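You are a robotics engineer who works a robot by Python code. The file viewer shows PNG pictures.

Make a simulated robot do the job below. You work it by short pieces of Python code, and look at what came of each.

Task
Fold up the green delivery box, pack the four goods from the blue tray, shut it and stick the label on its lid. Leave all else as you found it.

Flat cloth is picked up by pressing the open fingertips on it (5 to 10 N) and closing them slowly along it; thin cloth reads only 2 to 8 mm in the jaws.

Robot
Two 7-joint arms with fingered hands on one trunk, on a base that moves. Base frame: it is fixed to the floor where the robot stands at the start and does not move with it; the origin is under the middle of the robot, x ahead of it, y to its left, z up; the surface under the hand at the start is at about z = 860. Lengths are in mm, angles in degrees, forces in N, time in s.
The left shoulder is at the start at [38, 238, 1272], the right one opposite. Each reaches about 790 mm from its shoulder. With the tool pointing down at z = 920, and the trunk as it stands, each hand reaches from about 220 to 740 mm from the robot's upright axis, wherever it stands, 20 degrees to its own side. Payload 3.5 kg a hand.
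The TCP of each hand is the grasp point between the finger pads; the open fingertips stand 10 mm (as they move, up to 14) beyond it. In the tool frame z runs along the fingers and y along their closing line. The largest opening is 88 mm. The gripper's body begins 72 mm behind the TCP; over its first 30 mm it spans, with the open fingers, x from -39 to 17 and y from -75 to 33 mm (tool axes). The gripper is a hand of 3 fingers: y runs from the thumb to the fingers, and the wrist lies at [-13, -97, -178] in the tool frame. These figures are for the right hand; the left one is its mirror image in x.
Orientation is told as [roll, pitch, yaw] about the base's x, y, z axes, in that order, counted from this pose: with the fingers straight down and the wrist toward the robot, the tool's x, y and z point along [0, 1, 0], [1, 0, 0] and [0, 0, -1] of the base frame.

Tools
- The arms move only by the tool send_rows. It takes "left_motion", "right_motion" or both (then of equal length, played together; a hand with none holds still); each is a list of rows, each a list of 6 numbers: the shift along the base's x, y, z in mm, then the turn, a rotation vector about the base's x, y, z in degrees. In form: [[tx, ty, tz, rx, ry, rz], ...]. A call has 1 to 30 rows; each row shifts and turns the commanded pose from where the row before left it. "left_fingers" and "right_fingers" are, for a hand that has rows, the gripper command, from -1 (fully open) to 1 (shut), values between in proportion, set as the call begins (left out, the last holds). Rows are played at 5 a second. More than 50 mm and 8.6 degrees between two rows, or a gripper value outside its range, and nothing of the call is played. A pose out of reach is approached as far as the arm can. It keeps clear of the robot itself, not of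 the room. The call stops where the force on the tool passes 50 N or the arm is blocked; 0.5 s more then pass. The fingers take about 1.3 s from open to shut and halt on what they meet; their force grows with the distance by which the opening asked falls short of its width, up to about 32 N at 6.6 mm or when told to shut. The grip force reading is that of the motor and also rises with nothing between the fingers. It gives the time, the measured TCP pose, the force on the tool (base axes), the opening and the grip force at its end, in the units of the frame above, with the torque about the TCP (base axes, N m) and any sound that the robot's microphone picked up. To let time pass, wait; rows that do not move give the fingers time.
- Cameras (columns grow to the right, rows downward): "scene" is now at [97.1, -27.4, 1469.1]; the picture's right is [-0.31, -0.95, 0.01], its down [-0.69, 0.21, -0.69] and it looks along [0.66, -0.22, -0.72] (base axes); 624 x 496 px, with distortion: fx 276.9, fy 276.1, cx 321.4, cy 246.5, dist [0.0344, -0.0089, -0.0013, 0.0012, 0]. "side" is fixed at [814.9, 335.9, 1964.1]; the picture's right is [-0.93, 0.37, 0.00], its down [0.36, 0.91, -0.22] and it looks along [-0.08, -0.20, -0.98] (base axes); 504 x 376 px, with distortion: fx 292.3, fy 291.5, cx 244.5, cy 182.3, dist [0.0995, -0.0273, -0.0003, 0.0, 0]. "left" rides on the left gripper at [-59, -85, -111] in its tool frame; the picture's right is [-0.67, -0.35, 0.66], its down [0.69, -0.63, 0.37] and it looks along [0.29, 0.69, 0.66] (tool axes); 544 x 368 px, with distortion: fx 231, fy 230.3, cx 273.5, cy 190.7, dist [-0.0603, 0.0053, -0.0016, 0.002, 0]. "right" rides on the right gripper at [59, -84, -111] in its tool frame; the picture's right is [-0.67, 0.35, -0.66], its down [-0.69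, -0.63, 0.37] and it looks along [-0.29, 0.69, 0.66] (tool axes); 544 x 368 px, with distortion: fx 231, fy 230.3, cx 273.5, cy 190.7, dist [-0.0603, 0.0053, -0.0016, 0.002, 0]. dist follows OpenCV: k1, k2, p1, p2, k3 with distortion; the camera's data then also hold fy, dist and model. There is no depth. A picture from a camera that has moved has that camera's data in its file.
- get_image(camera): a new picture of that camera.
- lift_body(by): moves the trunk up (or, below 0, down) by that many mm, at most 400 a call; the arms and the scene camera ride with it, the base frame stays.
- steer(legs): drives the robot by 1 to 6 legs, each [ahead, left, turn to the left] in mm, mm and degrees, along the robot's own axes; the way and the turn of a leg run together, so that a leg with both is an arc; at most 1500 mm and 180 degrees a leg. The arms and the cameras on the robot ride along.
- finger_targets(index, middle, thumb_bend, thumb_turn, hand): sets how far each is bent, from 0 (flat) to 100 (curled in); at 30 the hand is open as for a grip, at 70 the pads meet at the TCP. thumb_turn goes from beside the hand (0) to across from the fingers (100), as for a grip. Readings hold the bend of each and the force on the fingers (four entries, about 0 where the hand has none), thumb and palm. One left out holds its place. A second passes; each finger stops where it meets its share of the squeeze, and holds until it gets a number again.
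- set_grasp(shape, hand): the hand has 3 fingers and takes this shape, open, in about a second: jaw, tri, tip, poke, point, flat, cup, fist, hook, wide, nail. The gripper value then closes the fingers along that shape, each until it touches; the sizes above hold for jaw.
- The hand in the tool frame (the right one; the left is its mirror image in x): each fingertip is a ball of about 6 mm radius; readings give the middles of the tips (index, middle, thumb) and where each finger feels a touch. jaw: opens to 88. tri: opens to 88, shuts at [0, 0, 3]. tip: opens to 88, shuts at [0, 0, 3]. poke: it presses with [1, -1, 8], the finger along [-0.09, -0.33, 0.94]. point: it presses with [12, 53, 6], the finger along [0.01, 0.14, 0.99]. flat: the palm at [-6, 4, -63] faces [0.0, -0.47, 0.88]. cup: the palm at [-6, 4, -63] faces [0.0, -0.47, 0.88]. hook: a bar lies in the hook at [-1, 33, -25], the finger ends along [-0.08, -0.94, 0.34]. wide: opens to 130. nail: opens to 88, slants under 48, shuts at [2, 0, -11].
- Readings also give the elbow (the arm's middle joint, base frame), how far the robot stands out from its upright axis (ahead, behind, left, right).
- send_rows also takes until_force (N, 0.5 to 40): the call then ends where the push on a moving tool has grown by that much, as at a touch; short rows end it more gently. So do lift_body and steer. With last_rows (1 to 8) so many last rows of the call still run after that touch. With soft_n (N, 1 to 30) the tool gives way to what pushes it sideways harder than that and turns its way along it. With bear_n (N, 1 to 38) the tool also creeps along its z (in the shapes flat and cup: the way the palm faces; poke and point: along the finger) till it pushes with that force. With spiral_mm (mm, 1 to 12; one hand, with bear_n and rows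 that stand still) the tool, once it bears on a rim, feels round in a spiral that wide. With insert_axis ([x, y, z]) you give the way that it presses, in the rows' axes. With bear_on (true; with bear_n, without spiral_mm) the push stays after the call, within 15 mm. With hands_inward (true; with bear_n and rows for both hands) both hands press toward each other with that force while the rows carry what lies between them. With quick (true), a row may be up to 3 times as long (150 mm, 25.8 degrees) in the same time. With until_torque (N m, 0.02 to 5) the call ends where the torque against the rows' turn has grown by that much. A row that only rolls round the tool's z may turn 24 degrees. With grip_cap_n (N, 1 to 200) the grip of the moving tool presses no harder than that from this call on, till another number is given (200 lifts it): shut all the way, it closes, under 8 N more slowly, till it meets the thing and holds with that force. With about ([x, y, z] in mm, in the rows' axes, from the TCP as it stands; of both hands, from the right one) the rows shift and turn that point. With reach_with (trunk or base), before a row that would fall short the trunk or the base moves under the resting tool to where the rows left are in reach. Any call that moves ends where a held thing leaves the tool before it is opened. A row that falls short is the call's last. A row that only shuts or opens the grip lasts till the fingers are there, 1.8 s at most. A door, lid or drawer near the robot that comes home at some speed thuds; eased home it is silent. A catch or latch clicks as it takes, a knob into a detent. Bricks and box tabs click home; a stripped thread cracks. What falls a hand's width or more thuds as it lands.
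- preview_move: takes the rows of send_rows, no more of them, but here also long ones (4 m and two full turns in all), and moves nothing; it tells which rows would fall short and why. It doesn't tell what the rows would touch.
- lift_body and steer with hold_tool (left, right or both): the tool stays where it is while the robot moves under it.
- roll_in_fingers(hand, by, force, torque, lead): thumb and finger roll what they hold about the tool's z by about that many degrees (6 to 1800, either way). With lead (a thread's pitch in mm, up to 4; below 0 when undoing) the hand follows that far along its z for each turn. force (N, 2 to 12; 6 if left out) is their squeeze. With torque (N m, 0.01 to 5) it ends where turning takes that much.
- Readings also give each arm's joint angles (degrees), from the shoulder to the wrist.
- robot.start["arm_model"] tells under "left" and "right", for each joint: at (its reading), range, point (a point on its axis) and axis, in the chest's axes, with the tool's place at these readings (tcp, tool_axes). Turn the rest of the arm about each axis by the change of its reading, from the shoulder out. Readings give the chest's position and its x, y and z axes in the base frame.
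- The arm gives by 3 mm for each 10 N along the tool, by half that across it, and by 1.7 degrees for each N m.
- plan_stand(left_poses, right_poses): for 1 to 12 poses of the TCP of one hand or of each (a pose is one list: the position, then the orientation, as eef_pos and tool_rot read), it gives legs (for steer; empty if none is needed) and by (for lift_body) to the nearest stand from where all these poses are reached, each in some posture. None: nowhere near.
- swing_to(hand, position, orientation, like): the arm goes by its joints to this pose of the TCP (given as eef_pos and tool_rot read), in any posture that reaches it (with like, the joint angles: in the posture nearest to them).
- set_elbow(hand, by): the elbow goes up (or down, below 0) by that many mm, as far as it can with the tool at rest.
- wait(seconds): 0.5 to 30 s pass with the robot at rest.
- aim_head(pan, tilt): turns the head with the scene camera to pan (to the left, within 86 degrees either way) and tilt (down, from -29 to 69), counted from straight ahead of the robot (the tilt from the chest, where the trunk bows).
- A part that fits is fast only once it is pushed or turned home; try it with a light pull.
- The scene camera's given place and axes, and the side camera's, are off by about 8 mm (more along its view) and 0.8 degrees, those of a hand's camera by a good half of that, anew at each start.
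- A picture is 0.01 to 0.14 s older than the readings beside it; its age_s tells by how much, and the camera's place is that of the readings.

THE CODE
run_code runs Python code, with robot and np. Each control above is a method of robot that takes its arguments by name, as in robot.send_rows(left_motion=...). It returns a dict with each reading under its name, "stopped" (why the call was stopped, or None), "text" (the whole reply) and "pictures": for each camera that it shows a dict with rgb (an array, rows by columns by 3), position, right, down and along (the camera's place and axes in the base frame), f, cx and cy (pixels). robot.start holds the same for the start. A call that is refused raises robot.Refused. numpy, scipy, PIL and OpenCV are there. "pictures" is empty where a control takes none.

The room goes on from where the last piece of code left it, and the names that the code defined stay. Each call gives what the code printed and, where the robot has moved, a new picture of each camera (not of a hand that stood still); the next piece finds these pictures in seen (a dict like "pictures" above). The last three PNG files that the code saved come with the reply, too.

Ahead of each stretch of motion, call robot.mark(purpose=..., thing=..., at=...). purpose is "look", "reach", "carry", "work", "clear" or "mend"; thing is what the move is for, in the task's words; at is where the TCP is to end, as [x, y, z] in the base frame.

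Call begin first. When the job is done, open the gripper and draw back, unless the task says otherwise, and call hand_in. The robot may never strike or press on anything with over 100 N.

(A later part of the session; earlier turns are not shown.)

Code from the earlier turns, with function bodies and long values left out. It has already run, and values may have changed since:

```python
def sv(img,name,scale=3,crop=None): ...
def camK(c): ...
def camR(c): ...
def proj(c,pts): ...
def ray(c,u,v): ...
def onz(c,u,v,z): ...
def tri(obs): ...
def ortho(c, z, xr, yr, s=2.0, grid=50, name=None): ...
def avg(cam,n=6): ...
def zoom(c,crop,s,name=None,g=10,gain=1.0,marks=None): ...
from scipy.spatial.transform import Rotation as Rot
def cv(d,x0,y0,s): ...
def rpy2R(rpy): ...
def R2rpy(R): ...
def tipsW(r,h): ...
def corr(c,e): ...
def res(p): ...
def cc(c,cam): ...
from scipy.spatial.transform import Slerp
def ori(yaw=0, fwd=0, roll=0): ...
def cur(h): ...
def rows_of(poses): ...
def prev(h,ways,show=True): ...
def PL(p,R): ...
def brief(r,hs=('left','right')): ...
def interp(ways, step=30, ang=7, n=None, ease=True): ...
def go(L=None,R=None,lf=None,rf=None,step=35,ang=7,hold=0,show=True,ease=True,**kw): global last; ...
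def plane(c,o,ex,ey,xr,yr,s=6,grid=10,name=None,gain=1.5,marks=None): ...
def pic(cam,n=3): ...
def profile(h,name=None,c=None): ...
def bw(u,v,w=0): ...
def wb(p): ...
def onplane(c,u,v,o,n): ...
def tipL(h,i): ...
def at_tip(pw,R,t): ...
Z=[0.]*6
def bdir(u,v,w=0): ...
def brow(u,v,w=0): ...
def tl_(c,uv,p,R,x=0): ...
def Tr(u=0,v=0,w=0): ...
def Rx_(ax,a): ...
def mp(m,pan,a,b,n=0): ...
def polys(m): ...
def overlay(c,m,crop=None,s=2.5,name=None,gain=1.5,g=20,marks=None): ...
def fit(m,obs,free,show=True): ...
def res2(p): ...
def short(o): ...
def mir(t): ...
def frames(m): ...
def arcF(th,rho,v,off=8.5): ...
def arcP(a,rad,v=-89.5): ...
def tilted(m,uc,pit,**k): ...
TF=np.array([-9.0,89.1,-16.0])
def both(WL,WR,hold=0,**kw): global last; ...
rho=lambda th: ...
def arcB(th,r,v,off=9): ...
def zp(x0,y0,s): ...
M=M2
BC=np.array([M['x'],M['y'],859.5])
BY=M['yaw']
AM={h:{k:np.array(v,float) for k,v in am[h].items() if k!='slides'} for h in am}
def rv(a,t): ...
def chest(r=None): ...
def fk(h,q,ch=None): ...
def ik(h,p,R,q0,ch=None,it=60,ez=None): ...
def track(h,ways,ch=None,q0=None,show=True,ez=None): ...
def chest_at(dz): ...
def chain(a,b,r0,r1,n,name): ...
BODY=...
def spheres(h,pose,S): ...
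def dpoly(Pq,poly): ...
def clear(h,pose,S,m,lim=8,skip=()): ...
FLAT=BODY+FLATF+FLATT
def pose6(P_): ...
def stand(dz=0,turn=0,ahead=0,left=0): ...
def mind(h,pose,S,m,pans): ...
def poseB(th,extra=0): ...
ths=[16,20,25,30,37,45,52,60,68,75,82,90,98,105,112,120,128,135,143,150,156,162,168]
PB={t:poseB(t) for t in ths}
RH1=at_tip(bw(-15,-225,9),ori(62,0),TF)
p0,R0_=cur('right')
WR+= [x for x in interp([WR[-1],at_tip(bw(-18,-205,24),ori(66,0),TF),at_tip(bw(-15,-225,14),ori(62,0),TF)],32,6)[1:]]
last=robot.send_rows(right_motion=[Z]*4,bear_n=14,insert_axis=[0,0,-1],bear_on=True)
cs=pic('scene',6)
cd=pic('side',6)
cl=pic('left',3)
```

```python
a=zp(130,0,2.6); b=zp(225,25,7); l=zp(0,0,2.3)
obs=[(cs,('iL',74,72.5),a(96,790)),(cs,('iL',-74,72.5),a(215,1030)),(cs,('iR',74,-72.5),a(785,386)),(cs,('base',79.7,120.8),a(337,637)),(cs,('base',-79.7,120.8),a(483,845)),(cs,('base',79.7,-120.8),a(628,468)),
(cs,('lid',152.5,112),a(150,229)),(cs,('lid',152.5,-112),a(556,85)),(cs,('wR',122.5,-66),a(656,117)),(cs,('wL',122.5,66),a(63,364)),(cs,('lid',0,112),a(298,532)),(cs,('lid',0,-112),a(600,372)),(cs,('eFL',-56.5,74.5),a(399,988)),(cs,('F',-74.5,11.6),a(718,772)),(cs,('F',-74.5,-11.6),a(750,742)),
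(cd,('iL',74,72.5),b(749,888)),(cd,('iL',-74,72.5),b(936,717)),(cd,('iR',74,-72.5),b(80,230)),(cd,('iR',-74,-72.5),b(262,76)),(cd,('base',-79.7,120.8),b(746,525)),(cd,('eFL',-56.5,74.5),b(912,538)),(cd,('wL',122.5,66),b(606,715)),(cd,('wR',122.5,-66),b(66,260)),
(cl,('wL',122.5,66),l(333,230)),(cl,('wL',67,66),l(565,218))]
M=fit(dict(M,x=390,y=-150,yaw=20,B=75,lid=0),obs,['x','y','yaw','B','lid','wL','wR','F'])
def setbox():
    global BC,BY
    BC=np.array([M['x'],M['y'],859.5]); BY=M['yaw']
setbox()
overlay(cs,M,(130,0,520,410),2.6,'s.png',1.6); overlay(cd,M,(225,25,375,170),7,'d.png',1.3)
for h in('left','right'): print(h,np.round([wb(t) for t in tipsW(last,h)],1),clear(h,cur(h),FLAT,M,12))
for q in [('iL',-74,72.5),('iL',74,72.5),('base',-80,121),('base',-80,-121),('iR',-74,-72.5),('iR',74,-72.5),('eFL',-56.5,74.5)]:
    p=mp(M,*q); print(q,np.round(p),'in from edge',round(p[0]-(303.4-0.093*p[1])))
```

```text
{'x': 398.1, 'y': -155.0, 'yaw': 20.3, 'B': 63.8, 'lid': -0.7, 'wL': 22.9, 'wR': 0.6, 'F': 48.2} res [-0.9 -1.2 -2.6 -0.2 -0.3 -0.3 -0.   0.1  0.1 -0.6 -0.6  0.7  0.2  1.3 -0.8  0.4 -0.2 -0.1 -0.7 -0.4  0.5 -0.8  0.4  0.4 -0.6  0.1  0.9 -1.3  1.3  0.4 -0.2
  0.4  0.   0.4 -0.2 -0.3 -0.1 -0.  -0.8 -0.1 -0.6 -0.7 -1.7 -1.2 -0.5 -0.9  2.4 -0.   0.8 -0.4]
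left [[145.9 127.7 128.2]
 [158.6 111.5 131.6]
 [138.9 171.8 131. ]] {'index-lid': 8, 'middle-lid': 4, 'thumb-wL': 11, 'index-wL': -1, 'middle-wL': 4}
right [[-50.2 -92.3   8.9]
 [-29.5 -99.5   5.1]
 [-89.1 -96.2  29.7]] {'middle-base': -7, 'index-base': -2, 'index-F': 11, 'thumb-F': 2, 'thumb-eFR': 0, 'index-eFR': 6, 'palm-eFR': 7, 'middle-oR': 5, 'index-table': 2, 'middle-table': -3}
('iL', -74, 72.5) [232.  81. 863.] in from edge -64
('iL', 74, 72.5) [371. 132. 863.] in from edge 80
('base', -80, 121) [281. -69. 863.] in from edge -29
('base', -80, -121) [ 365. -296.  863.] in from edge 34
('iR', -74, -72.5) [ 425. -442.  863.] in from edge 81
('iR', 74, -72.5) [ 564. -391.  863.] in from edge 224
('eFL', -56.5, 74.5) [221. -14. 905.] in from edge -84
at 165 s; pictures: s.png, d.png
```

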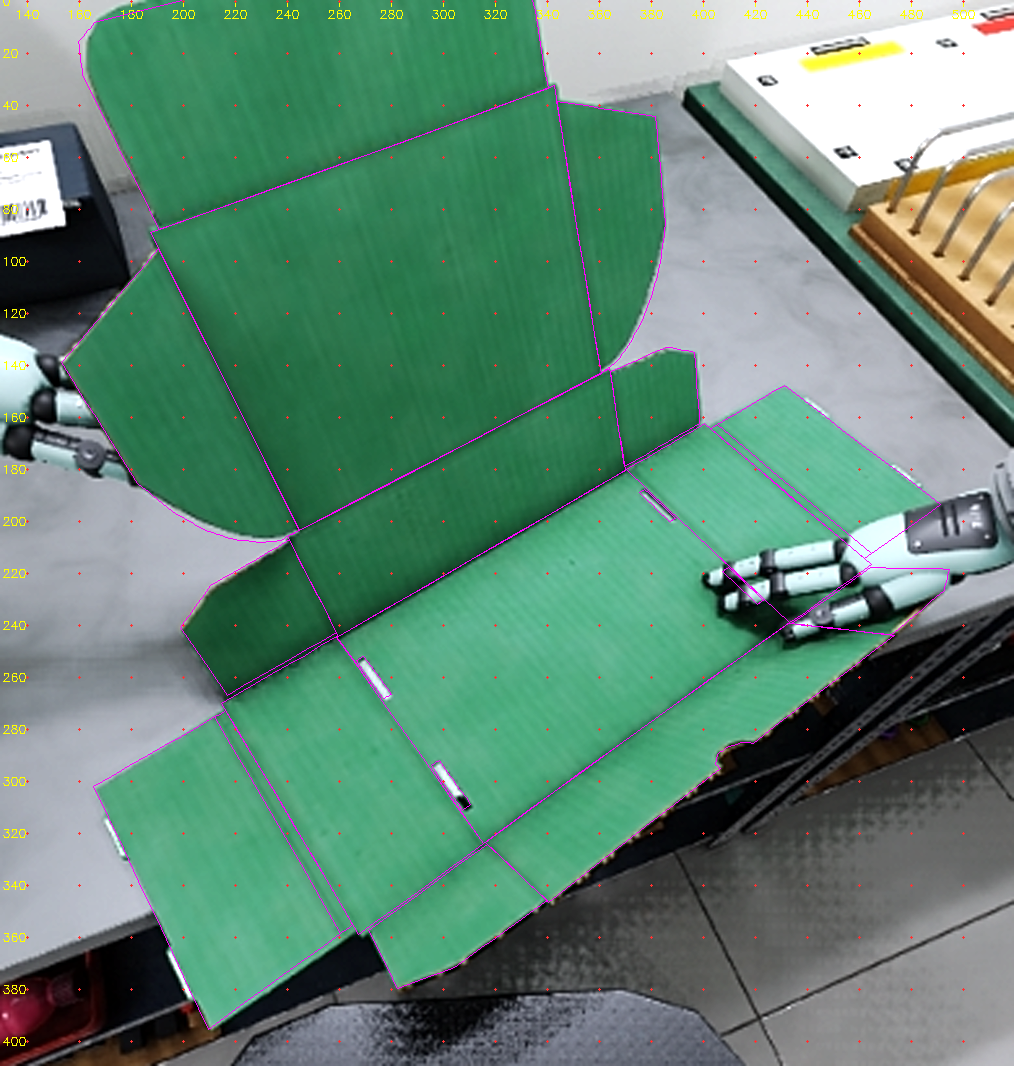

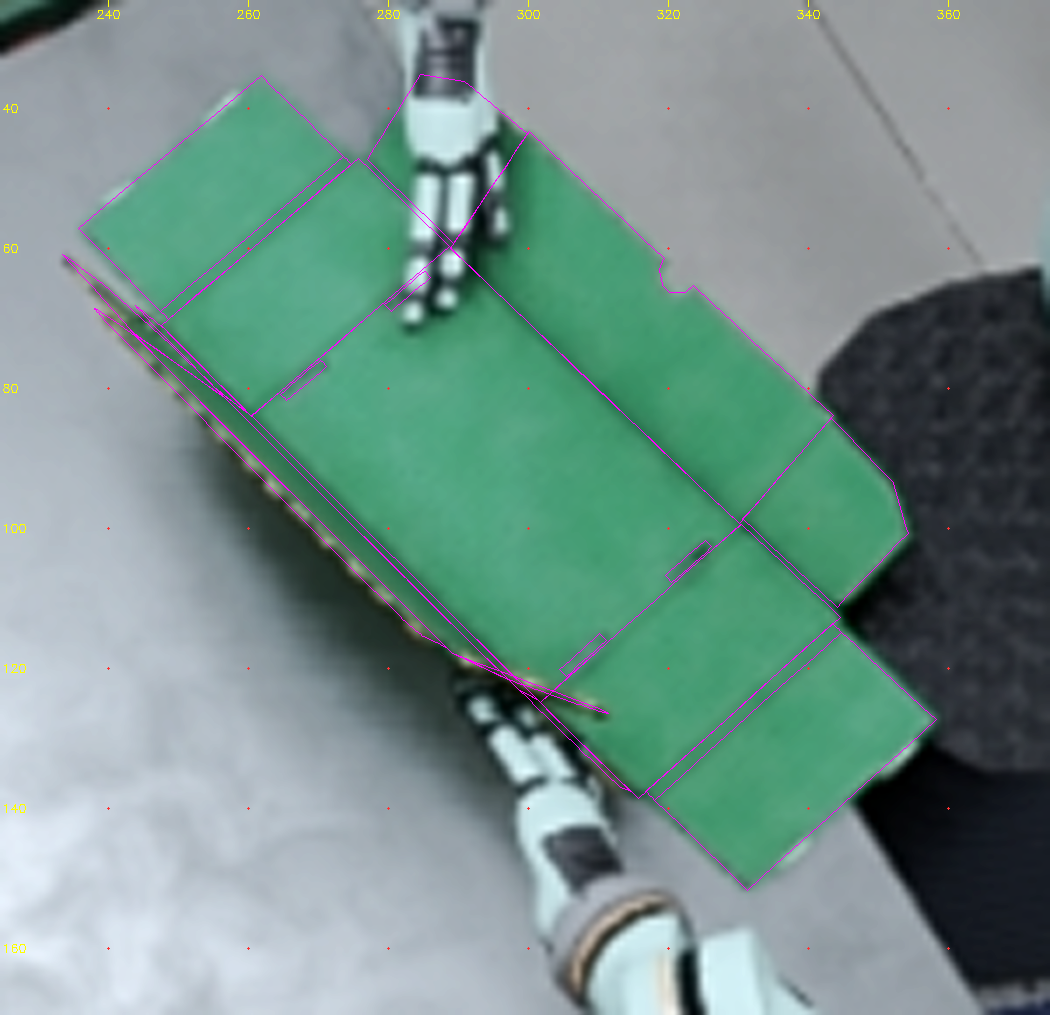

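```python
def meas(h): return np.array(last[h+'_eef_pos'],float), rpy2R(last[h+'_tool_rot'])
def cur(h):
    # commanded pose = measured pose less the arm's give
    p,R=meas(h); F=np.array(last[h+'_ft_force'],float); T=np.array(last[h+'_torque'],float)
    if np.linalg.norm(F)<2.5: return p,R
    return p-R@(np.array([.15,.15,.3])*(R.T@F)), Rot.from_rotvec(-1.7*T,degrees=True).as_matrix()@R
print(cur('right')[0],R2rpy(cur('right')[1]),wb(cur('right')[0]+cur('right')[1]@TF))
def axes(y,z):
    y=np.array(y,float);y/=np.linalg.norm(y); z=np.array(z,float); z=z-y*(z@y); z/=np.linalg.norm(z); return np.c_[np.cross(y,z),y,z]
def jaw(g):   # rough finger spheres, g = half gap between tip middles
    f=(g-6)/44
    return (chain((5,g,2.5),(7,22+28*f,-24),6.5,8,4,'index')+chain((7,22+28*f,-24),(9,10,-58),8,9,4,'index')+chain((-9,g,3),(-10,24+29*f,-22),6.5,8,4,'middle')+chain((-10,24+29*f,-22),(-11,12,-57),8,9,4,'middle')
        +chain((0,-g,2),(0,-26-24*f,-40),6.5,9,6,'thumb')+chain((0,-26-24*f,-40),(0,-35,-85),10,14,4,'thumb'))
def pinchTuck(m,back=0,tilt=20,a=20,v=78):
    f=frames(m)['tuck']; ex,ey,n=f[:3,0],f[:3,1],f[:3,2]
    z=-ey*np.cos(np.radians(tilt))-ex*np.sin(np.radians(tilt)); R=axes(-n,z)
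    return (mp(m,'tuck',a,v,-1.35)-z*(back+3),R)
Mt=dict(M,x=472,y=-62,yaw=-11)
P0=pinchTuck(M,50); P1=pinchTuck(M); P2=pinchTuck(Mt)
for P_,g in((P0,50),(P1,50),(P1,8)): print(np.round(P_[0]),np.round(R2rpy(P_[1])),clear('left',P_,BODY+jaw(g),M,15))
pL,RL=meas('left')
mid=(pL+np.array([25,75,60.]),Slerp([0,1],Rot.from_matrix([RL,P0[1]]))(0.4).as_matrix())
path=interp([(pL,RL),mid,P0,P1],30,8,ease=False)
for P_ in path: print(np.round(P_[0]),clear('left',P_,FLAT,M,12),clear('left',P_,BODY+jaw(50),M,12))
track('left',path[::2]+[P1,P2]);
```

```text
[ 355.9 -336.2  846.3] [ 0.5  4.1 62.2] [ -29.4 -101.9   -3.7]
[ 542.   34. 1100.] [-70.  27.  20.] {}
[ 551.  -12. 1085.] [-70.  27.  20.] {}
[ 551.  -12. 1085.] [-70.  27.  20.] {'thumb-lid': 14, 'middle-lid': 6, 'index-tuck': 0, 'thumb-tuck': 0, 'middle-tuck': 0}
[521.  85. 952.] {'index-lid': 8, 'middle-lid': 4, 'thumb-wL': 11, 'index-wL': -1, 'middle-wL': 4} {}
[524.  94. 960.] {'index-wL': 8} {}
[528. 104. 968.] {} {}
[531. 114. 976.] {} {}
[534. 124. 983.] {} {}
[537. 133. 991.] {} {}
[541. 143. 999.] {} {}
[ 544.  153. 1007.] {} {}
[ 546.  157. 1014.] {} {}
[ 546.  146. 1022.] {} {}
[ 545.  135. 1030.] {} {}
[ 545.  124. 1037.] {} {}
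[ 545.  113. 1045.] {} {}
[ 544.  102. 1052.] {} {}
[ 544.   92. 1060.] {} {}
[ 543.   81. 1067.] {} {}
[ 543.   70. 1075.] {} {}
[ 543.   59. 1083.] {} {}
[ 542.   48. 1090.] {} {}
[ 542.   38. 1098.] {} {}
[ 546.   15. 1094.] {} {}
[ 551.  -12. 1085.] {} {}
[521  85 952] q [ 44  78 -19 119 129 -64 -34] err 0 0.0 elb [ 340  451 1031] wr [ 507  226 1097]
[528 104 968] q [ 39  82 -14 117 136 -60 -29] err 0 0.0 elb [ 322  465 1043] wr [ 512  257 1100]
[534 124 983] q [ 33  87 -10 115 142 -54 -23] err 0 0.0 elb [ 303  477 1058] wr [ 513  286 1103]
[541 143 999] q [ 25  91  -4 113 149 -49 -18] err 0 0.0 elb [ 284  487 1077] wr [ 511  313 1106]
[ 546  157 1014] q [ 15  96   3 112 154 -43 -11] err 0 0.0 elb [ 267  492 1098] wr [ 504  330 1111]
[ 545  135 1030] q [ 14 103   1 117 154 -29   1] err 0 0.0 elb [ 264  487 1134] wr [ 489  309 1117]
[ 545  113 1045] q [  3 113   9 121 160 -16   9] err 0 0.0 elb [ 262  471 1182] wr [ 473  285 1126]
[ 544   92 1060] q [  7 123   5 126 160  -5  24] err 0 0.0 elb [ 260  447 1226] wr [ 457  257 1138]
[ 543   70 1075] q [  7 134   5 129 161   3  44] err 0 0.0 elb [ 255  410 1273] wr [ 442  227 1154]
[ 542   48 1090] q [  4 134   9 128 161   3  60] err 9 6.6 elb [ 260  407 1273] wr [ 443  218 1157]
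[ 546   15 1094] q [ -6 134  20 126 161   4  69] err 20 12.3 elb [ 279  401 1266] wr [ 450  200 1151]
[ 551  -12 1085] q [-19 134  32 125 161   9  64] err 27 14.7 elb [ 302  395 1253] wr [ 456  184 1133]
[ 677  -19 1085] q [-19 134  35 109 162 -14  62] err 104 16.5 elb [ 302  394 1254] wr [ 510  209 1185]
at 165 s; pictures: none, as the robot has not moved
```

```python
print(short(prev('left',[mid,P0,P1,P2],False)))
def sols(h,P_,ch=None,n=40,seed=0,maxerr=2):
    rng=np.random.default_rng(seed); lo,hi=AM[h]['range'].T; out=[]
    for i in range(n):
        q0=np.r_[rng.uniform(0,80),rng.uniform(10,90),rng.uniform(-60,30),rng.uniform(60,130),rng.uniform(lo[4:],hi[4:])]
        q,ep,er,pts=ik(h,np.array(P_[0],float),P_[1],q0,ch,it=50)
        if ep<maxerr and er<1 and not any(np.abs(q-x[0]).max()<25 for x in out): out.append((q,pts))
    for q,pts in sorted(out,key=lambda x:x[0][4]): print('  q',np.round(q).astype(int),'elb',np.round(pts[3]).astype(int),'wr',np.round(pts[5]).astype(int))
    return out
print('P1'); sols('left',P1); print('P2'); sols('left',P2);
```

```text
every row is in reach
P1
  q [  62   50  -12  131 -162  108  -76] elb [421 335 975] wr [ 431  126 1172]
  q [  79   77  -40  132 -141   75  -45] elb [ 396  402 1100] wr [ 431  126 1172]
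  q [ 109   86  -77  133 -136   56  -29] elb [ 370  407 1182] wr [ 431  126 1172]
  q [  60   18    6  131  154  148 -127] elb [408 197 895] wr [ 431  126 1172]
P2
  q [  73   26   11   78 -157  117 -149] elb [449 212 970] wr [ 646  161 1172]
  q [  76   53  -25   79 -107   80 -127] elb [ 446  315 1036] wr [ 646  161 1172]
  q [  88   65  -52   79  -80   61 -126] elb [ 437  343 1097] wr [ 646  161 1172]
  q [ 111   70  -91   80  -44   45 -138] elb [ 422  341 1175] wr [ 646  161 1172]
  q [  77   15   27   79   95 -134  112] elb [444 155 968] wr [ 646  161 1172]
  q [ 74  47 -16  78 114 -88 101] elb [ 448  297 1014] wr [ 646  161 1172]
  q [ 89  65 -54  79 134 -60  86] elb [ 436  344 1102] wr [ 646  161 1172]
  q [111  70 -91  80 160 -45  65] elb [ 422  341 1176] wr [ 646  161 1172]
at 165 s; pictures: scene, side
```

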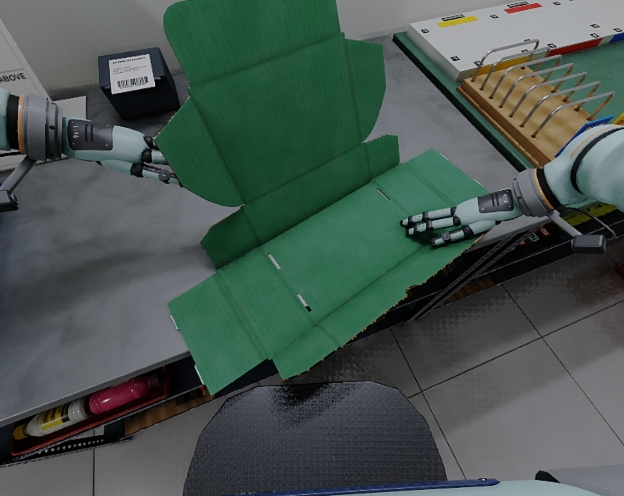

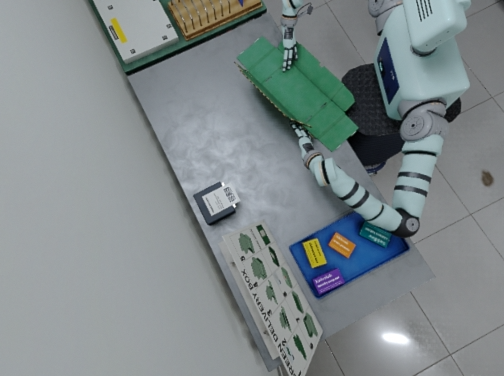

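```python
def pinchTuck(m,back=0,tilt=20,dy=0,a=20,v=80,s=1):
    f=frames(m)['tuck']; ex,ey,n=f[:3,0],f[:3,1],f[:3,2]
    z=-s*ey*np.cos(np.radians(tilt))-ex*np.sin(np.radians(tilt)); R=rv(ex,np.radians(dy))@axes(-n,z)
    return (mp(m,'tuck',a,s*v,-1.35)-R[:,2]*(back+3),R)
Mt=dict(M,x=462,y=-62,yaw=-9)
q0=last['left_joint angles']
for tilt in(0,20,40):
  for dy in(0,-15,-25):
    P0=pinchTuck(M,50,tilt,dy); P1=pinchTuck(M,0,tilt,dy); P2=pinchTuck(Mt,0,tilt,-5)
    mid=(pL+np.array([35,55,60.]),Slerp([0,1],Rot.from_matrix([RL,P0[1]]))(0.4).as_matrix())
    path=interp([(pL,RL),mid,P0,P1,P2],30,8,ease=False)
    o=track('left',path,show=False,ez=1030); Q=np.array([x[0] for x in o])
    print(tilt,dy,'err',round(max(x[1] for x in o)),'q5',Q[:,4].min().round(),Q[:,4].max().round(),'q6',Q[:,5].min().round(),Q[:,5].max().round(),'q4',Q[:,3].max().round(),'elbz',round(min(x[3][3,2] for x in o)),round(max(x[3][3,2] for x in o)),clear('left',P1,BODY+jaw(50),M,12))
print('right hand')
for tilt in(0,20):
  for dy in(0,-20):
    print(tilt,dy); sols('right',pinchTuck(M,0,tilt,dy,s=-1),n=12)
```

```text
0 0 err 11 q5 50.0 152.0 q6 -112.0 -20.0 q4 142.0 elbz 856 1030 {}
0 -15 err 0 q5 53.0 159.0 q6 -65.0 -18.0 q4 135.0 elbz 952 1030 {}
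0 -25 err 0 q5 49.0 162.0 q6 -68.0 -14.0 q4 129.0 elbz 1023 1030 {}
20 0 err 3 q5 86.0 136.0 q6 -93.0 -48.0 q4 134.0 elbz 1014 1030 {}
20 -15 err 0 q5 87.0 145.0 q6 -79.0 -50.0 q4 127.0 elbz 1030 1030 {}
20 -25 err 0 q5 97.0 150.0 q6 -79.0 -49.0 q4 122.0 elbz 1030 1030 {}
40 0 err 0 q5 109.0 130.0 q6 -131.0 -64.0 q4 121.0 elbz 1030 1030 {'palm-tuck': 11, 'index-tuck': 9}
40 -15 err 0 q5 108.0 135.0 q6 -123.0 -65.0 q4 119.0 elbz 1030 1030 {}
40 -25 err 0 q5 113.0 139.0 q6 -124.0 -65.0 q4 119.0 elbz 1030 1030 {}
right hand
0 0
  q [ 115   50 -109   62 -142  -70   34] elb [ 305 -413 1171] wr [ 583 -365 1116]
  q [  78   15   13   61 -140  118 -163] elb [ 337 -321  974] wr [ 583 -365 1116]
  q [  86   44  -45   62  -65   77 -155] elb [ 309 -425 1051] wr [ 583 -365 1116]
  q [ 120   48 -119   62    9   72  170] elb [ 307 -401 1188] wr [ 583 -365 1116]
  q [ 85  43 -41  62 156 -79  71] elb [ 310 -421 1044] wr [ 583 -365 1116]
0 -20
  q [  71   12   12   84 -155  112 -145] elb [ 321 -315  937] wr [ 520 -341 1142]
  q [  75   45  -29   85 -100   68 -121] elb [ 286 -444 1012] wr [ 520 -341 1142]
  q [  88   58  -56   85  -70   47 -123] elb [ 271 -472 1086] wr [ 520 -341 1142]
  q [ 103   63  -80   86  -41   36 -136] elb [ 264 -470 1145] wr [ 520 -341 1142]
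  q [ 93  60 -64  86 141 -43  76] elb [ 268 -473 1107] wr [ 520 -341 1142]
20 0
  q [  94   38  -41   50  -90   99 -169] elb [ 333 -387 1084] wr [ 604 -348 1172]
  q [ 123   42 -120   48  -11   85  168] elb [ 321 -366 1198] wr [ 607 -349 1172]
  q [ 99  41 -56  48 162 -94  65] elb [ 330 -391 1106] wr [ 607 -349 1172]
20 -20
  q [  81   22   -1   74 -153  119 -156] elb [ 338 -348 1001] wr [ 547 -325 1197]
  q [  98   53  -58   75  -83   71 -137] elb [ 296 -441 1119] wr [ 547 -325 1197]
  q [103  55 -68  75 142 -65  78] elb [ 291 -443 1140] wr [ 547 -325 1197]
at 165 s; pictures: none, as the robot has not moved
```

```python
P0=pinchTuck(M,48,30,-10); P1=pinchTuck(M,0,30,-10)
mid=(pL+np.array([30,20,65.]),Slerp([0,1],Rot.from_matrix([RL,P0[1]]))(0.45).as_matrix())
path=interp([(pL,RL),mid,P0,P1],30,8,ease=False)
print([clear('left',P_,BODY+jaw(50),M,14) for P_ in path])
print(short(prev('left',[mid,P0,P1],False)))
robot.mark(purpose='mend',thing='green delivery box (pinch its lid flap to slide it back)',at=[float(x) for x in P1[0]])
last=robot.set_grasp(shape='jaw',hand='left')
go(L=[mid,P0,P1],step=35,ang=7.5,hold=1)
cs=pic('scene',3); overlay(cs,M,(60,0,520,410),2.4,'s.png',1.6);
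```

```text
[{}, {}, {}, {}, {}, {}, {}, {}, {}, {}, {}, {}, {}, {}, {}, {}, {}, {}, {}, {}, {}]
every row is in reach
t 171.8 stopped: None
left pos [551.1, -13.6, 1084.0] rot [-65.2, 26.2, 8.8] F [0.0, 0.9, -0.8] T [0.01, 0.02, 0.01] w 82.0 gf 0.0 jaw
   bend [30.0, 30.0, 35.0, 97.0] ff [0.0, 0.0, 0.1, 0.0, 0.0, 0.0] tips [[-5.5, 49.5, 2.4], [9.0, 50.5, 2.5], [0.1, -50.4, 1.0]] 
   tipsW [[597.4, -11.0, 1065.7], [591.6, -5.8, 1053.4], [506.3, -21.4, 1105.8]] elbow [380.9, 410.8, 1131.4] q [86.3, 82.4, -49.9, 125.3, 94.3, -58.6, 148.7]
  > right_touch: [-, [-9.6, 88.9, -12.5], -]
  > left joints allow a turn about the tool's z of: [360.0, -70.0]
at 172 s; pictures: scene, left, side, s.png
```

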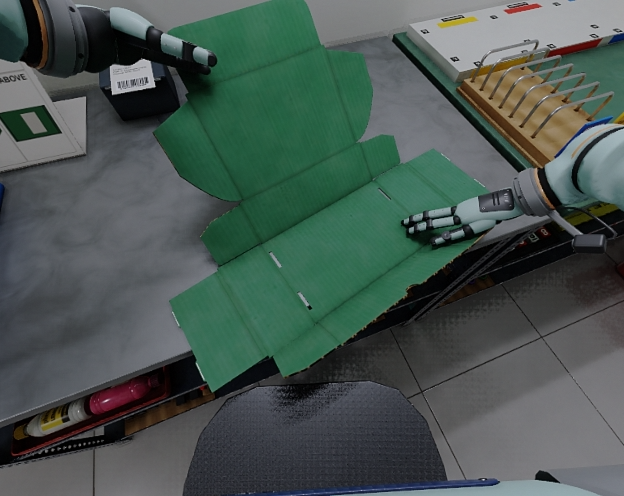

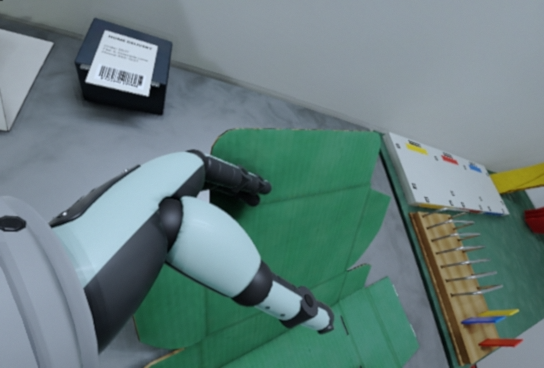

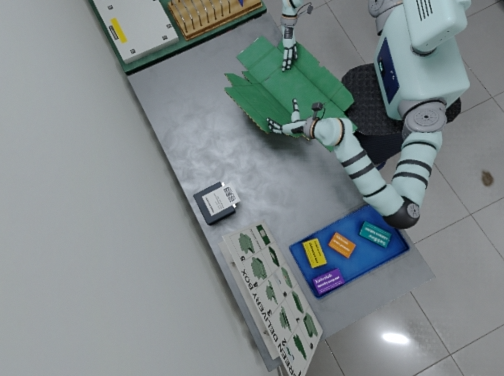

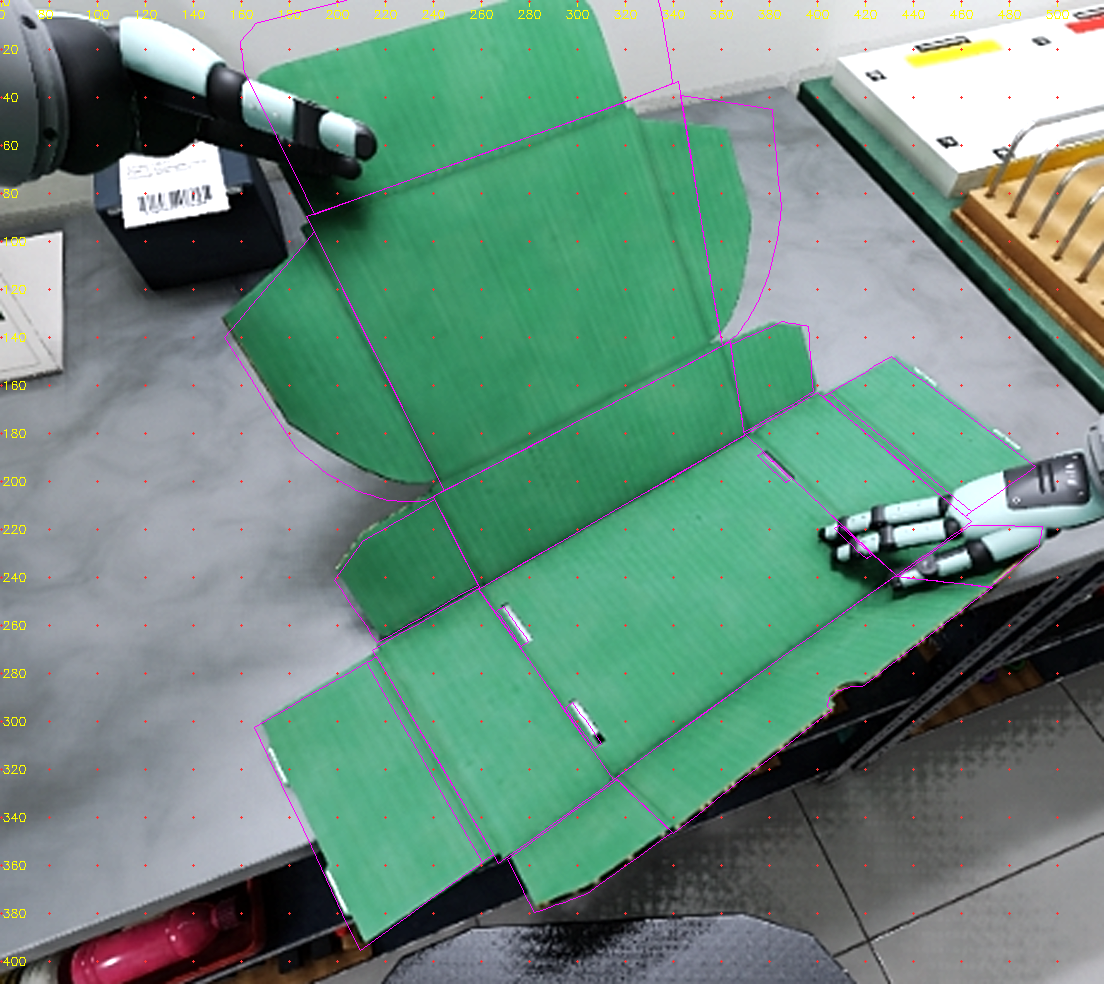

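```python
cd=pic('side',4); cl=pic('left',3)
a=zp(60,0,2.4)
obs=[(cs,('iL',74,72.5),a(257,724)),(cs,('iL',-74,72.5),a(366,944)),(cs,('iR',74,-72.5),a(891,356)),(cs,('base',79.7,120.8),a(480,585)),(cs,('base',-79.7,120.8),a(615,777)),(cs,('base',79.7,-120.8),a(746,432)),
(cs,('lid',152.5,112),a(302,228)),(cs,('lid',152.5,-112),a(632,107)),(cs,('wR',122.5,-66),a(729,129)),(cs,('wL',122.5,66),a(222,318)),(cs,('lid',0,112),a(440,481)),(cs,('lid',0,-112),a(715,340)),(cs,('eFL',-56.5,74.5),a(538,908))]
M=fit(dict(M,B=52),obs,['x','y','yaw','B','lid','wL','F']); setbox()
overlay(cs,M,(60,0,520,410),2.4,'s.png',1.6); overlay(cd,M,(215,25,375,170),7,'d.png',1.3); overlay(cl,M,None,2.3,'l.png',1.2,40)
print(clear('left',cur('left'),BODY+jaw(50),M,40))
```

```text
{'x': 400.1, 'y': -157.2, 'yaw': 20.2, 'B': 54.6, 'lid': -8.3, 'wL': 24.6, 'F': 47.5} res [ 0.5 -0.5 -1.   0.4  0.8 -0.5  0.6  0.4  0.4 -0.8  0.7  0.2 -0.8  0.2  0.2  0.  -0.5 -1.  -0.7 -0.7  0.6  0.7 -0.4  1.   0.  -0. ]
{'middle-lid': 12, 'index-lid': 24, 'index-tuck': 8, 'middle-tuck': 0, 'middle-wL': 30}
at 172 s; pictures: s.png, d.png, l.png
```

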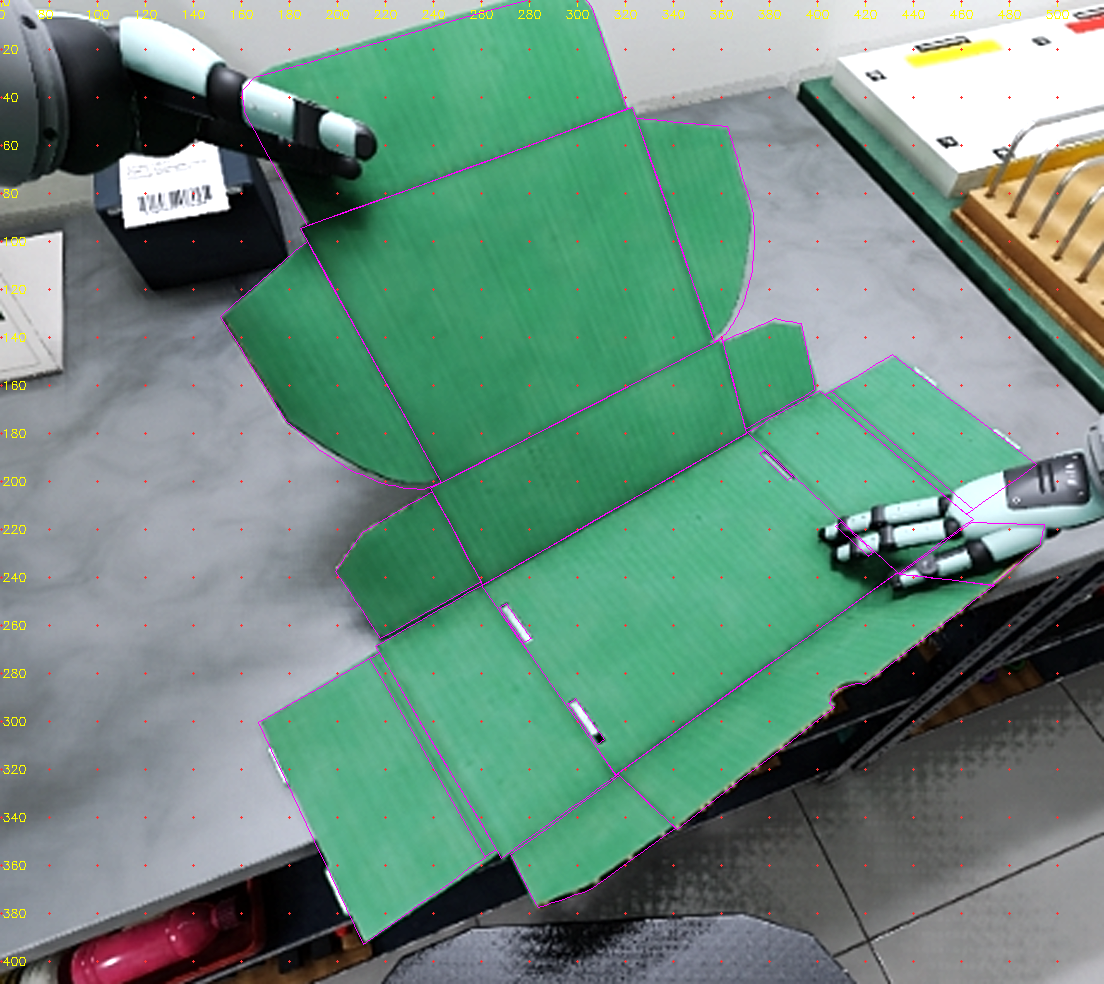

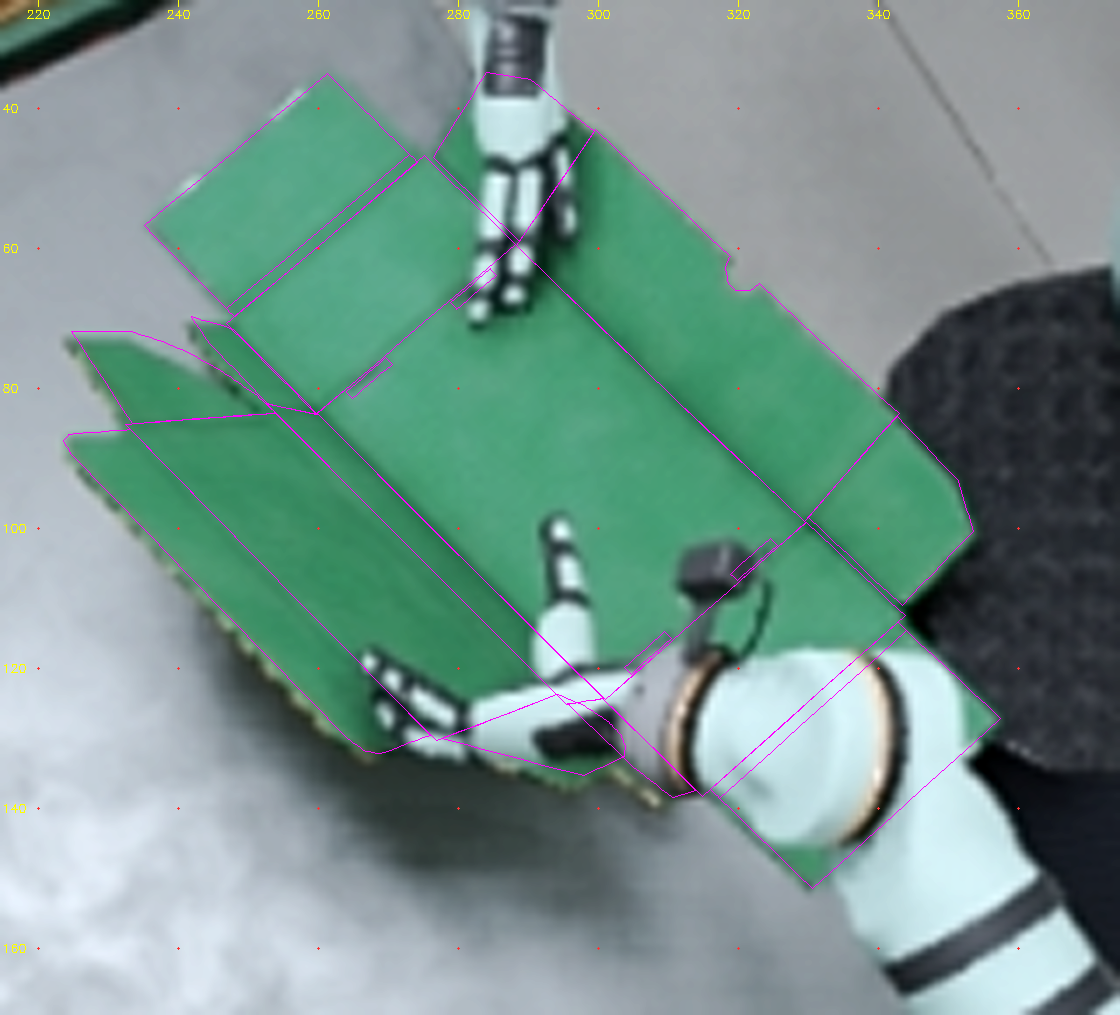

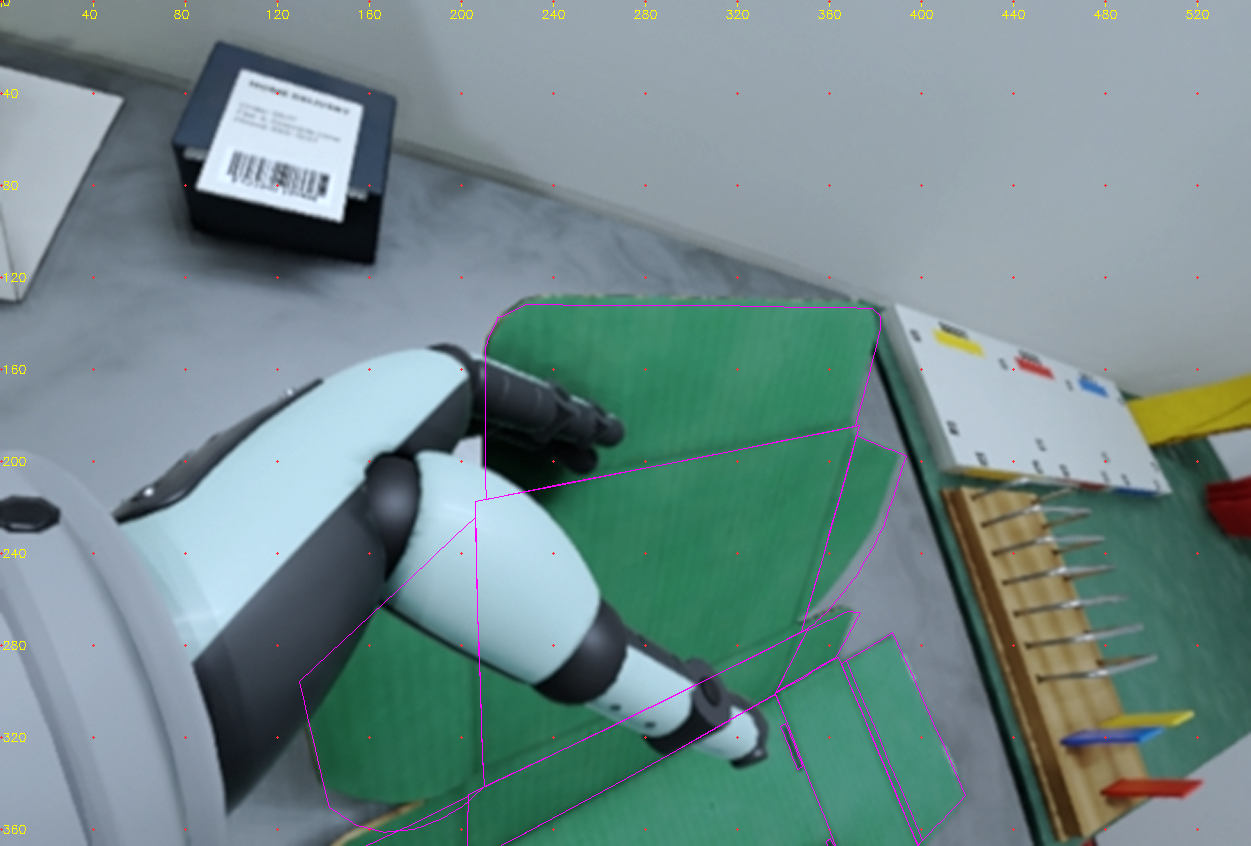

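```python
Mq=dict(M,B=54,lid=-3)
P0=pinchTuck(Mq,50,25,-10); P1=pinchTuck(Mq,0,25,-10)
pL,RL=cur('left'); A0=(pL-RL[:,2]*30+bdir(0,22,0),RL)
path=interp([(pL,RL),A0,P0,P1],15,8,ease=False)
print([clear('left',P_,BODY+jaw(50),Mq,10) for P_ in path]); print([clear('left',P_,BODY+jaw(50),M,10) for P_ in path])
Mt=dict(Mq,x=462,y=-60,yaw=-9); P2=pinchTuck(Mt,0,25,-5)
track('left',[A0,P0,P1,P2],ez=1100); print(short(prev('left',[A0,P0,P1,P2],False)))
```

```text
[{'middle-lid': 8, 'index-tuck': -7, 'middle-tuck': -7}, {'index-tuck': -7, 'middle-tuck': -7}, {'middle-tuck': -6, 'index-tuck': -6}, {'index-tuck': -5, 'middle-tuck': 1}, {'middle-tuck': 10, 'index-tuck': 2}, {}, {}, {}, {}, {}, {}, {}]
[{'index-tuck': 8, 'middle-tuck': 0}, {'index-tuck': 8, 'middle-tuck': 0}, {'index-tuck': 9, 'middle-tuck': 3}, {'index-tuck': 9, 'middle-tuck': 7}, {'middle-tuck': 8, 'index-tuck': 5}, {'middle-tuck': 9, 'index-tuck': 1}, {}, {}, {}, {}, {}, {'index-tuck': 7}]
[ 545   35 1095] q [ 66  85 -25 126 104 -65 140] err 0 0.0 elb [ 356  441 1100] wr [ 461  191 1195]
[ 595   50 1069] q [ 67  86 -36 114 113 -53 129] err 0 0.0 elb [ 355  442 1100] wr [ 521  216 1161]
[ 592    1 1058] q [ 76  80 -46 116 102 -51 140] err 0 0.0 elb [ 383  416 1100] wr [ 518  167 1149]
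[ 707  -15 1058] q [ 93  54 -56  54 149 -82  83] err 0 0.0 elb [ 458  286 1100] wr [ 711  161 1159]
every row is in reach
at 172 s; pictures: scene, side
```

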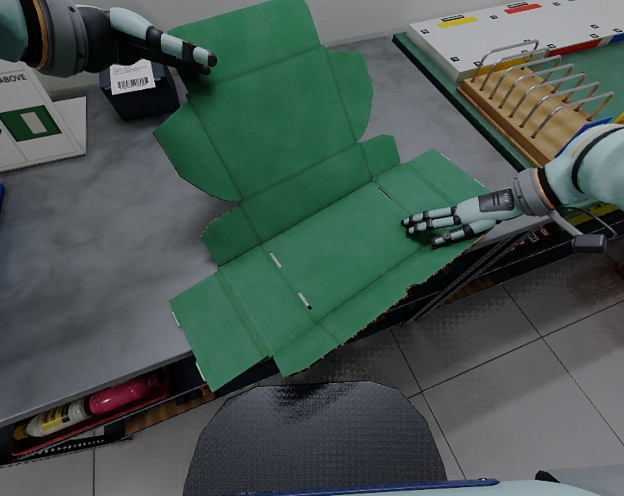

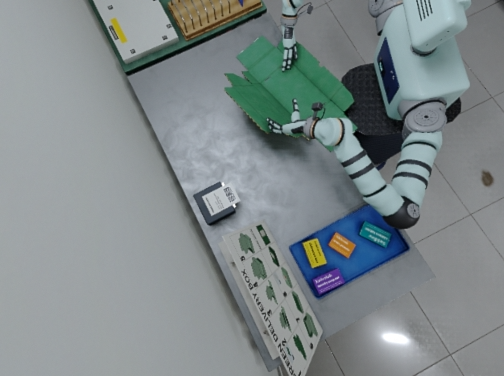

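```python
A0=(pL-RL[:,2]*32+bdir(0,34,0),RL); P0=pinchTuck(Mq,52,25,-10); P0=(P0[0]+bdir(0,6,0),P0[1])
print([clear('left',P_,BODY+jaw(50),M,8) for P_ in interp([(pL,RL),A0,P0,P1],15,8,ease=False)])
robot.mark(purpose='mend',thing='green delivery box (pinch its lid flap to slide it back)',at=[float(x) for x in P1[0]])
go(L=[A0,P0,P1],step=22,ang=6,hold=1)
cl=pic('left',2); overlay(cl,Mq,None,2.3,'l.png',1.2,40);
```

```text
[{'middle-tuck': 0}, {'middle-tuck': 0}, {'middle-tuck': 4}, {}, {}, {}, {}, {}, {}, {}, {}, {}, {'index-tuck': 7}]
t 174.5 stopped: None
left pos [593.5, 1.5, 1058.9] rot [-72.8, 38.6, 7.9] F [0.5, 0.8, -0.6] T [0.01, -0.02, -0.03] w 82.0 gf 0.1 jaw
   bend [30.0, 30.0, 35.0, 97.0] ff [0.0, 0.0, 0.1, 0.0, 0.0, 0.1] tips [[-5.5, 49.5, 2.4], [9.0, 50.5, 2.5], [0.1, -50.4, 1.0]] 
   tipsW [[635.2, 3.3, 1031.6], [626.8, 6.4, 1020.1], [554.4, -4.9, 1090.0]] elbow [380.1, 416.6, 1117.2] q [80.0, 82.1, -52.1, 115.8, 102.0, -47.5, 139.6]
  > right_touch: [-, [-8.7, 89.1, -12.7], -]
  > left joints allow a turn about the tool's z of: [360.0, -60.0]
at 174 s; pictures: scene, left, side, l.png
```

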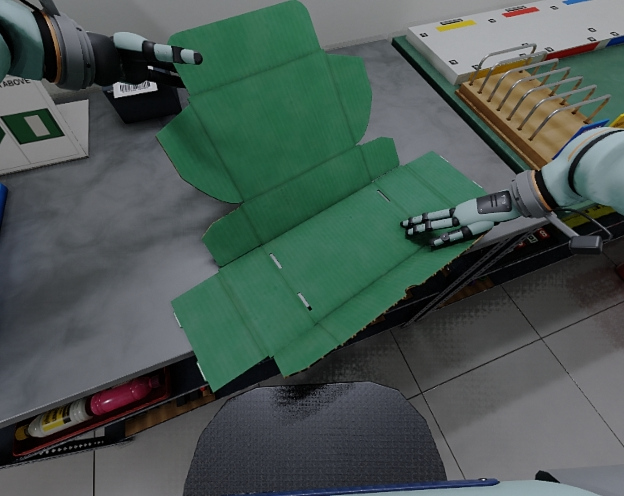

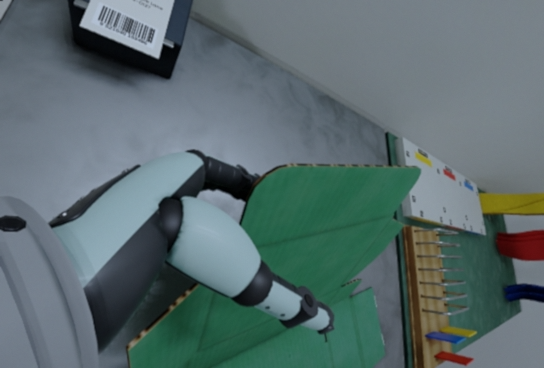

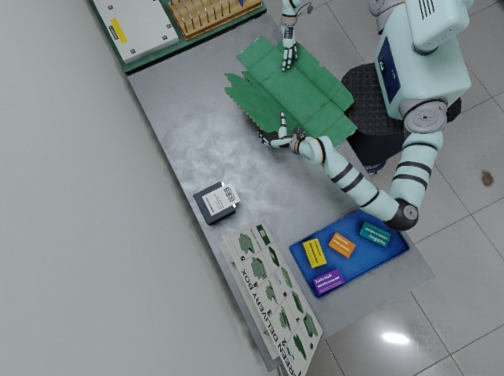

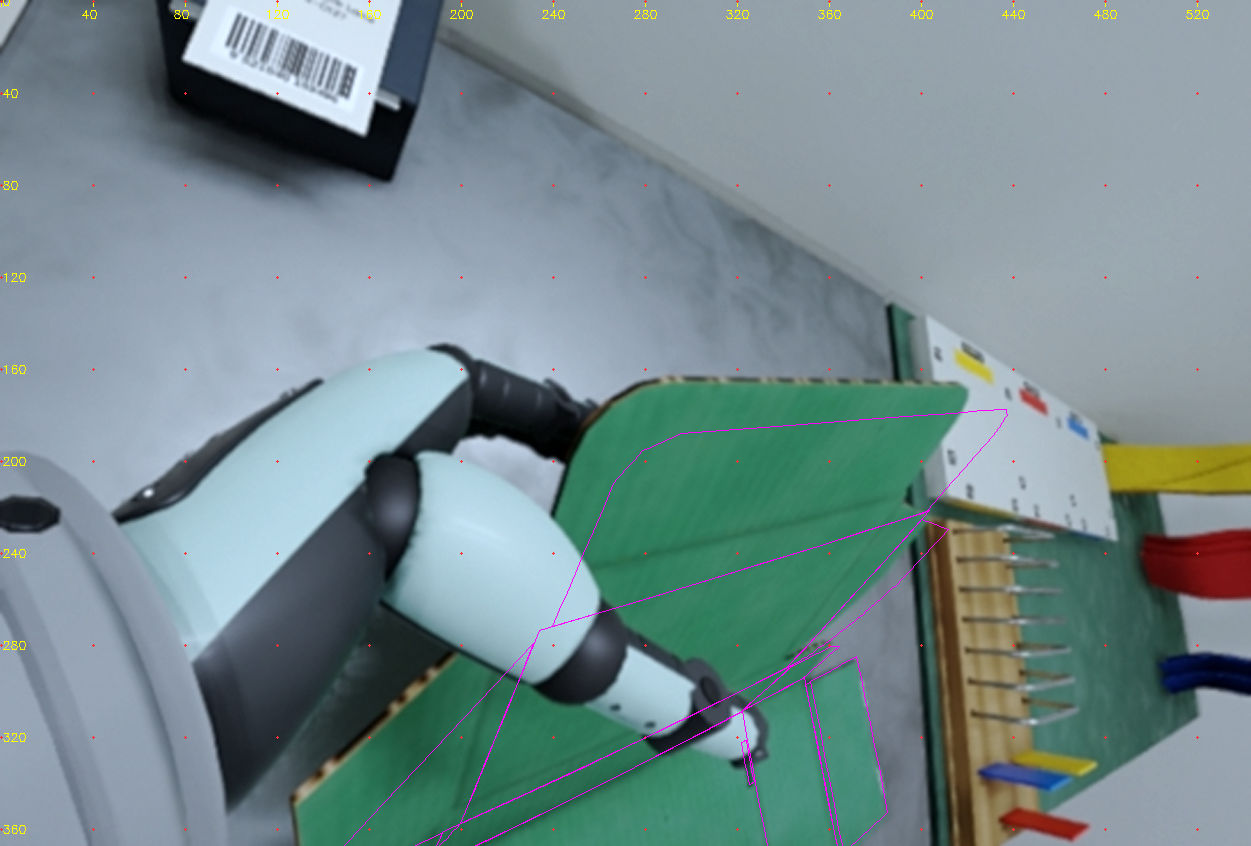

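```python
last=robot.send_rows(left_motion=[Z]*2,left_fingers=1); brief(last,('left',))
pR,RR=cur('right')
go(R=[(pR+np.array([2,0,30.]),RR),at_tip(np.array([425,-270,935.]),ori(66,0),TF)],step=22)
def pinch_pose(m,dy): return pinchTuck(m,0,25,dy)
Mt=dict(Mq,x=462,y=-58,yaw=-9)
ways=[]
for t in np.linspace(0,1,15)[1:]:
    s=t-0.5*np.sin(2*np.pi*t)/(2*np.pi); sy=s**1.5
    m=dict(Mq,x=Mq['x']+(Mt['x']-Mq['x'])*(1-(1-s)**1.6),y=Mq['y']+(Mt['y']-Mq['y'])*sy,yaw=Mq['yaw']+(Mt['yaw']-Mq['yaw'])*s)
    ways.append(pinch_pose(m,-10+5*s))
robot.mark(purpose='mend',thing='green delivery box (slide it back onto the bench)',at=[float(x) for x in ways[-1][0]])
both(ways,None,hold=1); brief(last,('left',))
```

```text
t 178.6 stopped: None
left pos [594.2, 2.2, 1059.1] rot [-72.9, 38.5, 8.1] F [0.9, -1.3, -0.7] T [0.03, 0.0, 0.12] w 0.0 gf 31.9 jaw
   bend [71.0, 72.0, 67.0, 100.0] ff [20.9, 8.1, 0.1, 0.0, 29.1, 0.0] tips [[-5.0, 1.6, 2.2], [8.2, 2.5, 2.2], [-0.1, -7.9, 2.0]] 
   tipsW [[598.5, -0.8, 1061.3], [590.9, 2.0, 1050.9], [588.0, -0.6, 1063.6]] elbow [382.2, 415.5, 1116.5] q [80.2, 82.0, -52.3, 115.8, 101.7, -47.7, 140.1]
  > left_mean force: [0.01, -0.17, 0.01]
  > left_touch: [[-5.2, -1.1, 3.3], [6.3, -1.2, 3.8], [0.4, -4.7, 0.8]]
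  > right_mean force: [-0.66, 2.29, 13.44]
  > right_touch: [-, [-9.0, 89.2, -13.5], -]
  > left joints allow a turn about the tool's z of: [360.0, -60.0]
t 180.7 stopped: None
right pos [376.1, -351.2, 917.3] rot [0.6, 0.2, 66.3] F [0.9, -0.5, 0.1] T [-0.04, -0.02, 0.01] w 80.7 gf 0.0 flat
   bend [1.0, 0.0, 70.0, 0.0] ff [0.0, 0.0, 0.0, 0.0, 0.1, 0.0] tips [[10.3, 79.9, -21.2], [-8.9, 89.3, -16.3], [33.9, 48.0, -40.7]] 
   tipsW [[399.0, -273.9, 938.3], [420.3, -273.0, 933.2], [364.8, -293.7, 958.2]] elbow [88.3, -553.5, 1053.7] q [41.1, 83.5, -18.7, 117.3, 136.4, -82.6, -16.1]
  > left_touch: [[-4.7, -0.9, 2.5], [6.6, -0.6, 2.7], [0.1, -5.0, 1.2]]
  > right joints allow a turn about the tool's z of: [120.0, -40.0]
t 184.4 stopped: None
left pos [706.1, -13.6, 1059.0] rot [-69.2, 38.9, -15.6] F [1.3, 0.2, -0.2] T [0.02, 0.0, 0.05] w 0.0 gf 31.9 jaw
   bend [71.0, 72.0, 67.0, 100.0] ff [20.9, 8.0, 0.0, 0.0, 28.5, 0.0] tips [[-5.0, 1.6, 2.2], [8.2, 2.5, 2.2], [-1.3, -7.1, 2.2]] 
   tipsW [[708.6, -18.3, 1061.0], [703.1, -11.9, 1050.9], [700.4, -14.6, 1063.8]] elbow [455.9, 288.8, 1087.0] q [89.2, 52.7, -46.6, 55.4, 142.6, -86.0, 87.0]
  > left_touch: [[-5.1, -0.8, 3.0], [7.2, -1.0, 2.4], [-1.8, -4.1, 1.2]]
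  > left joints allow a turn about the tool's z of: [90.0, -30.0]
at 184 s; pictures: scene, right, left, side
```

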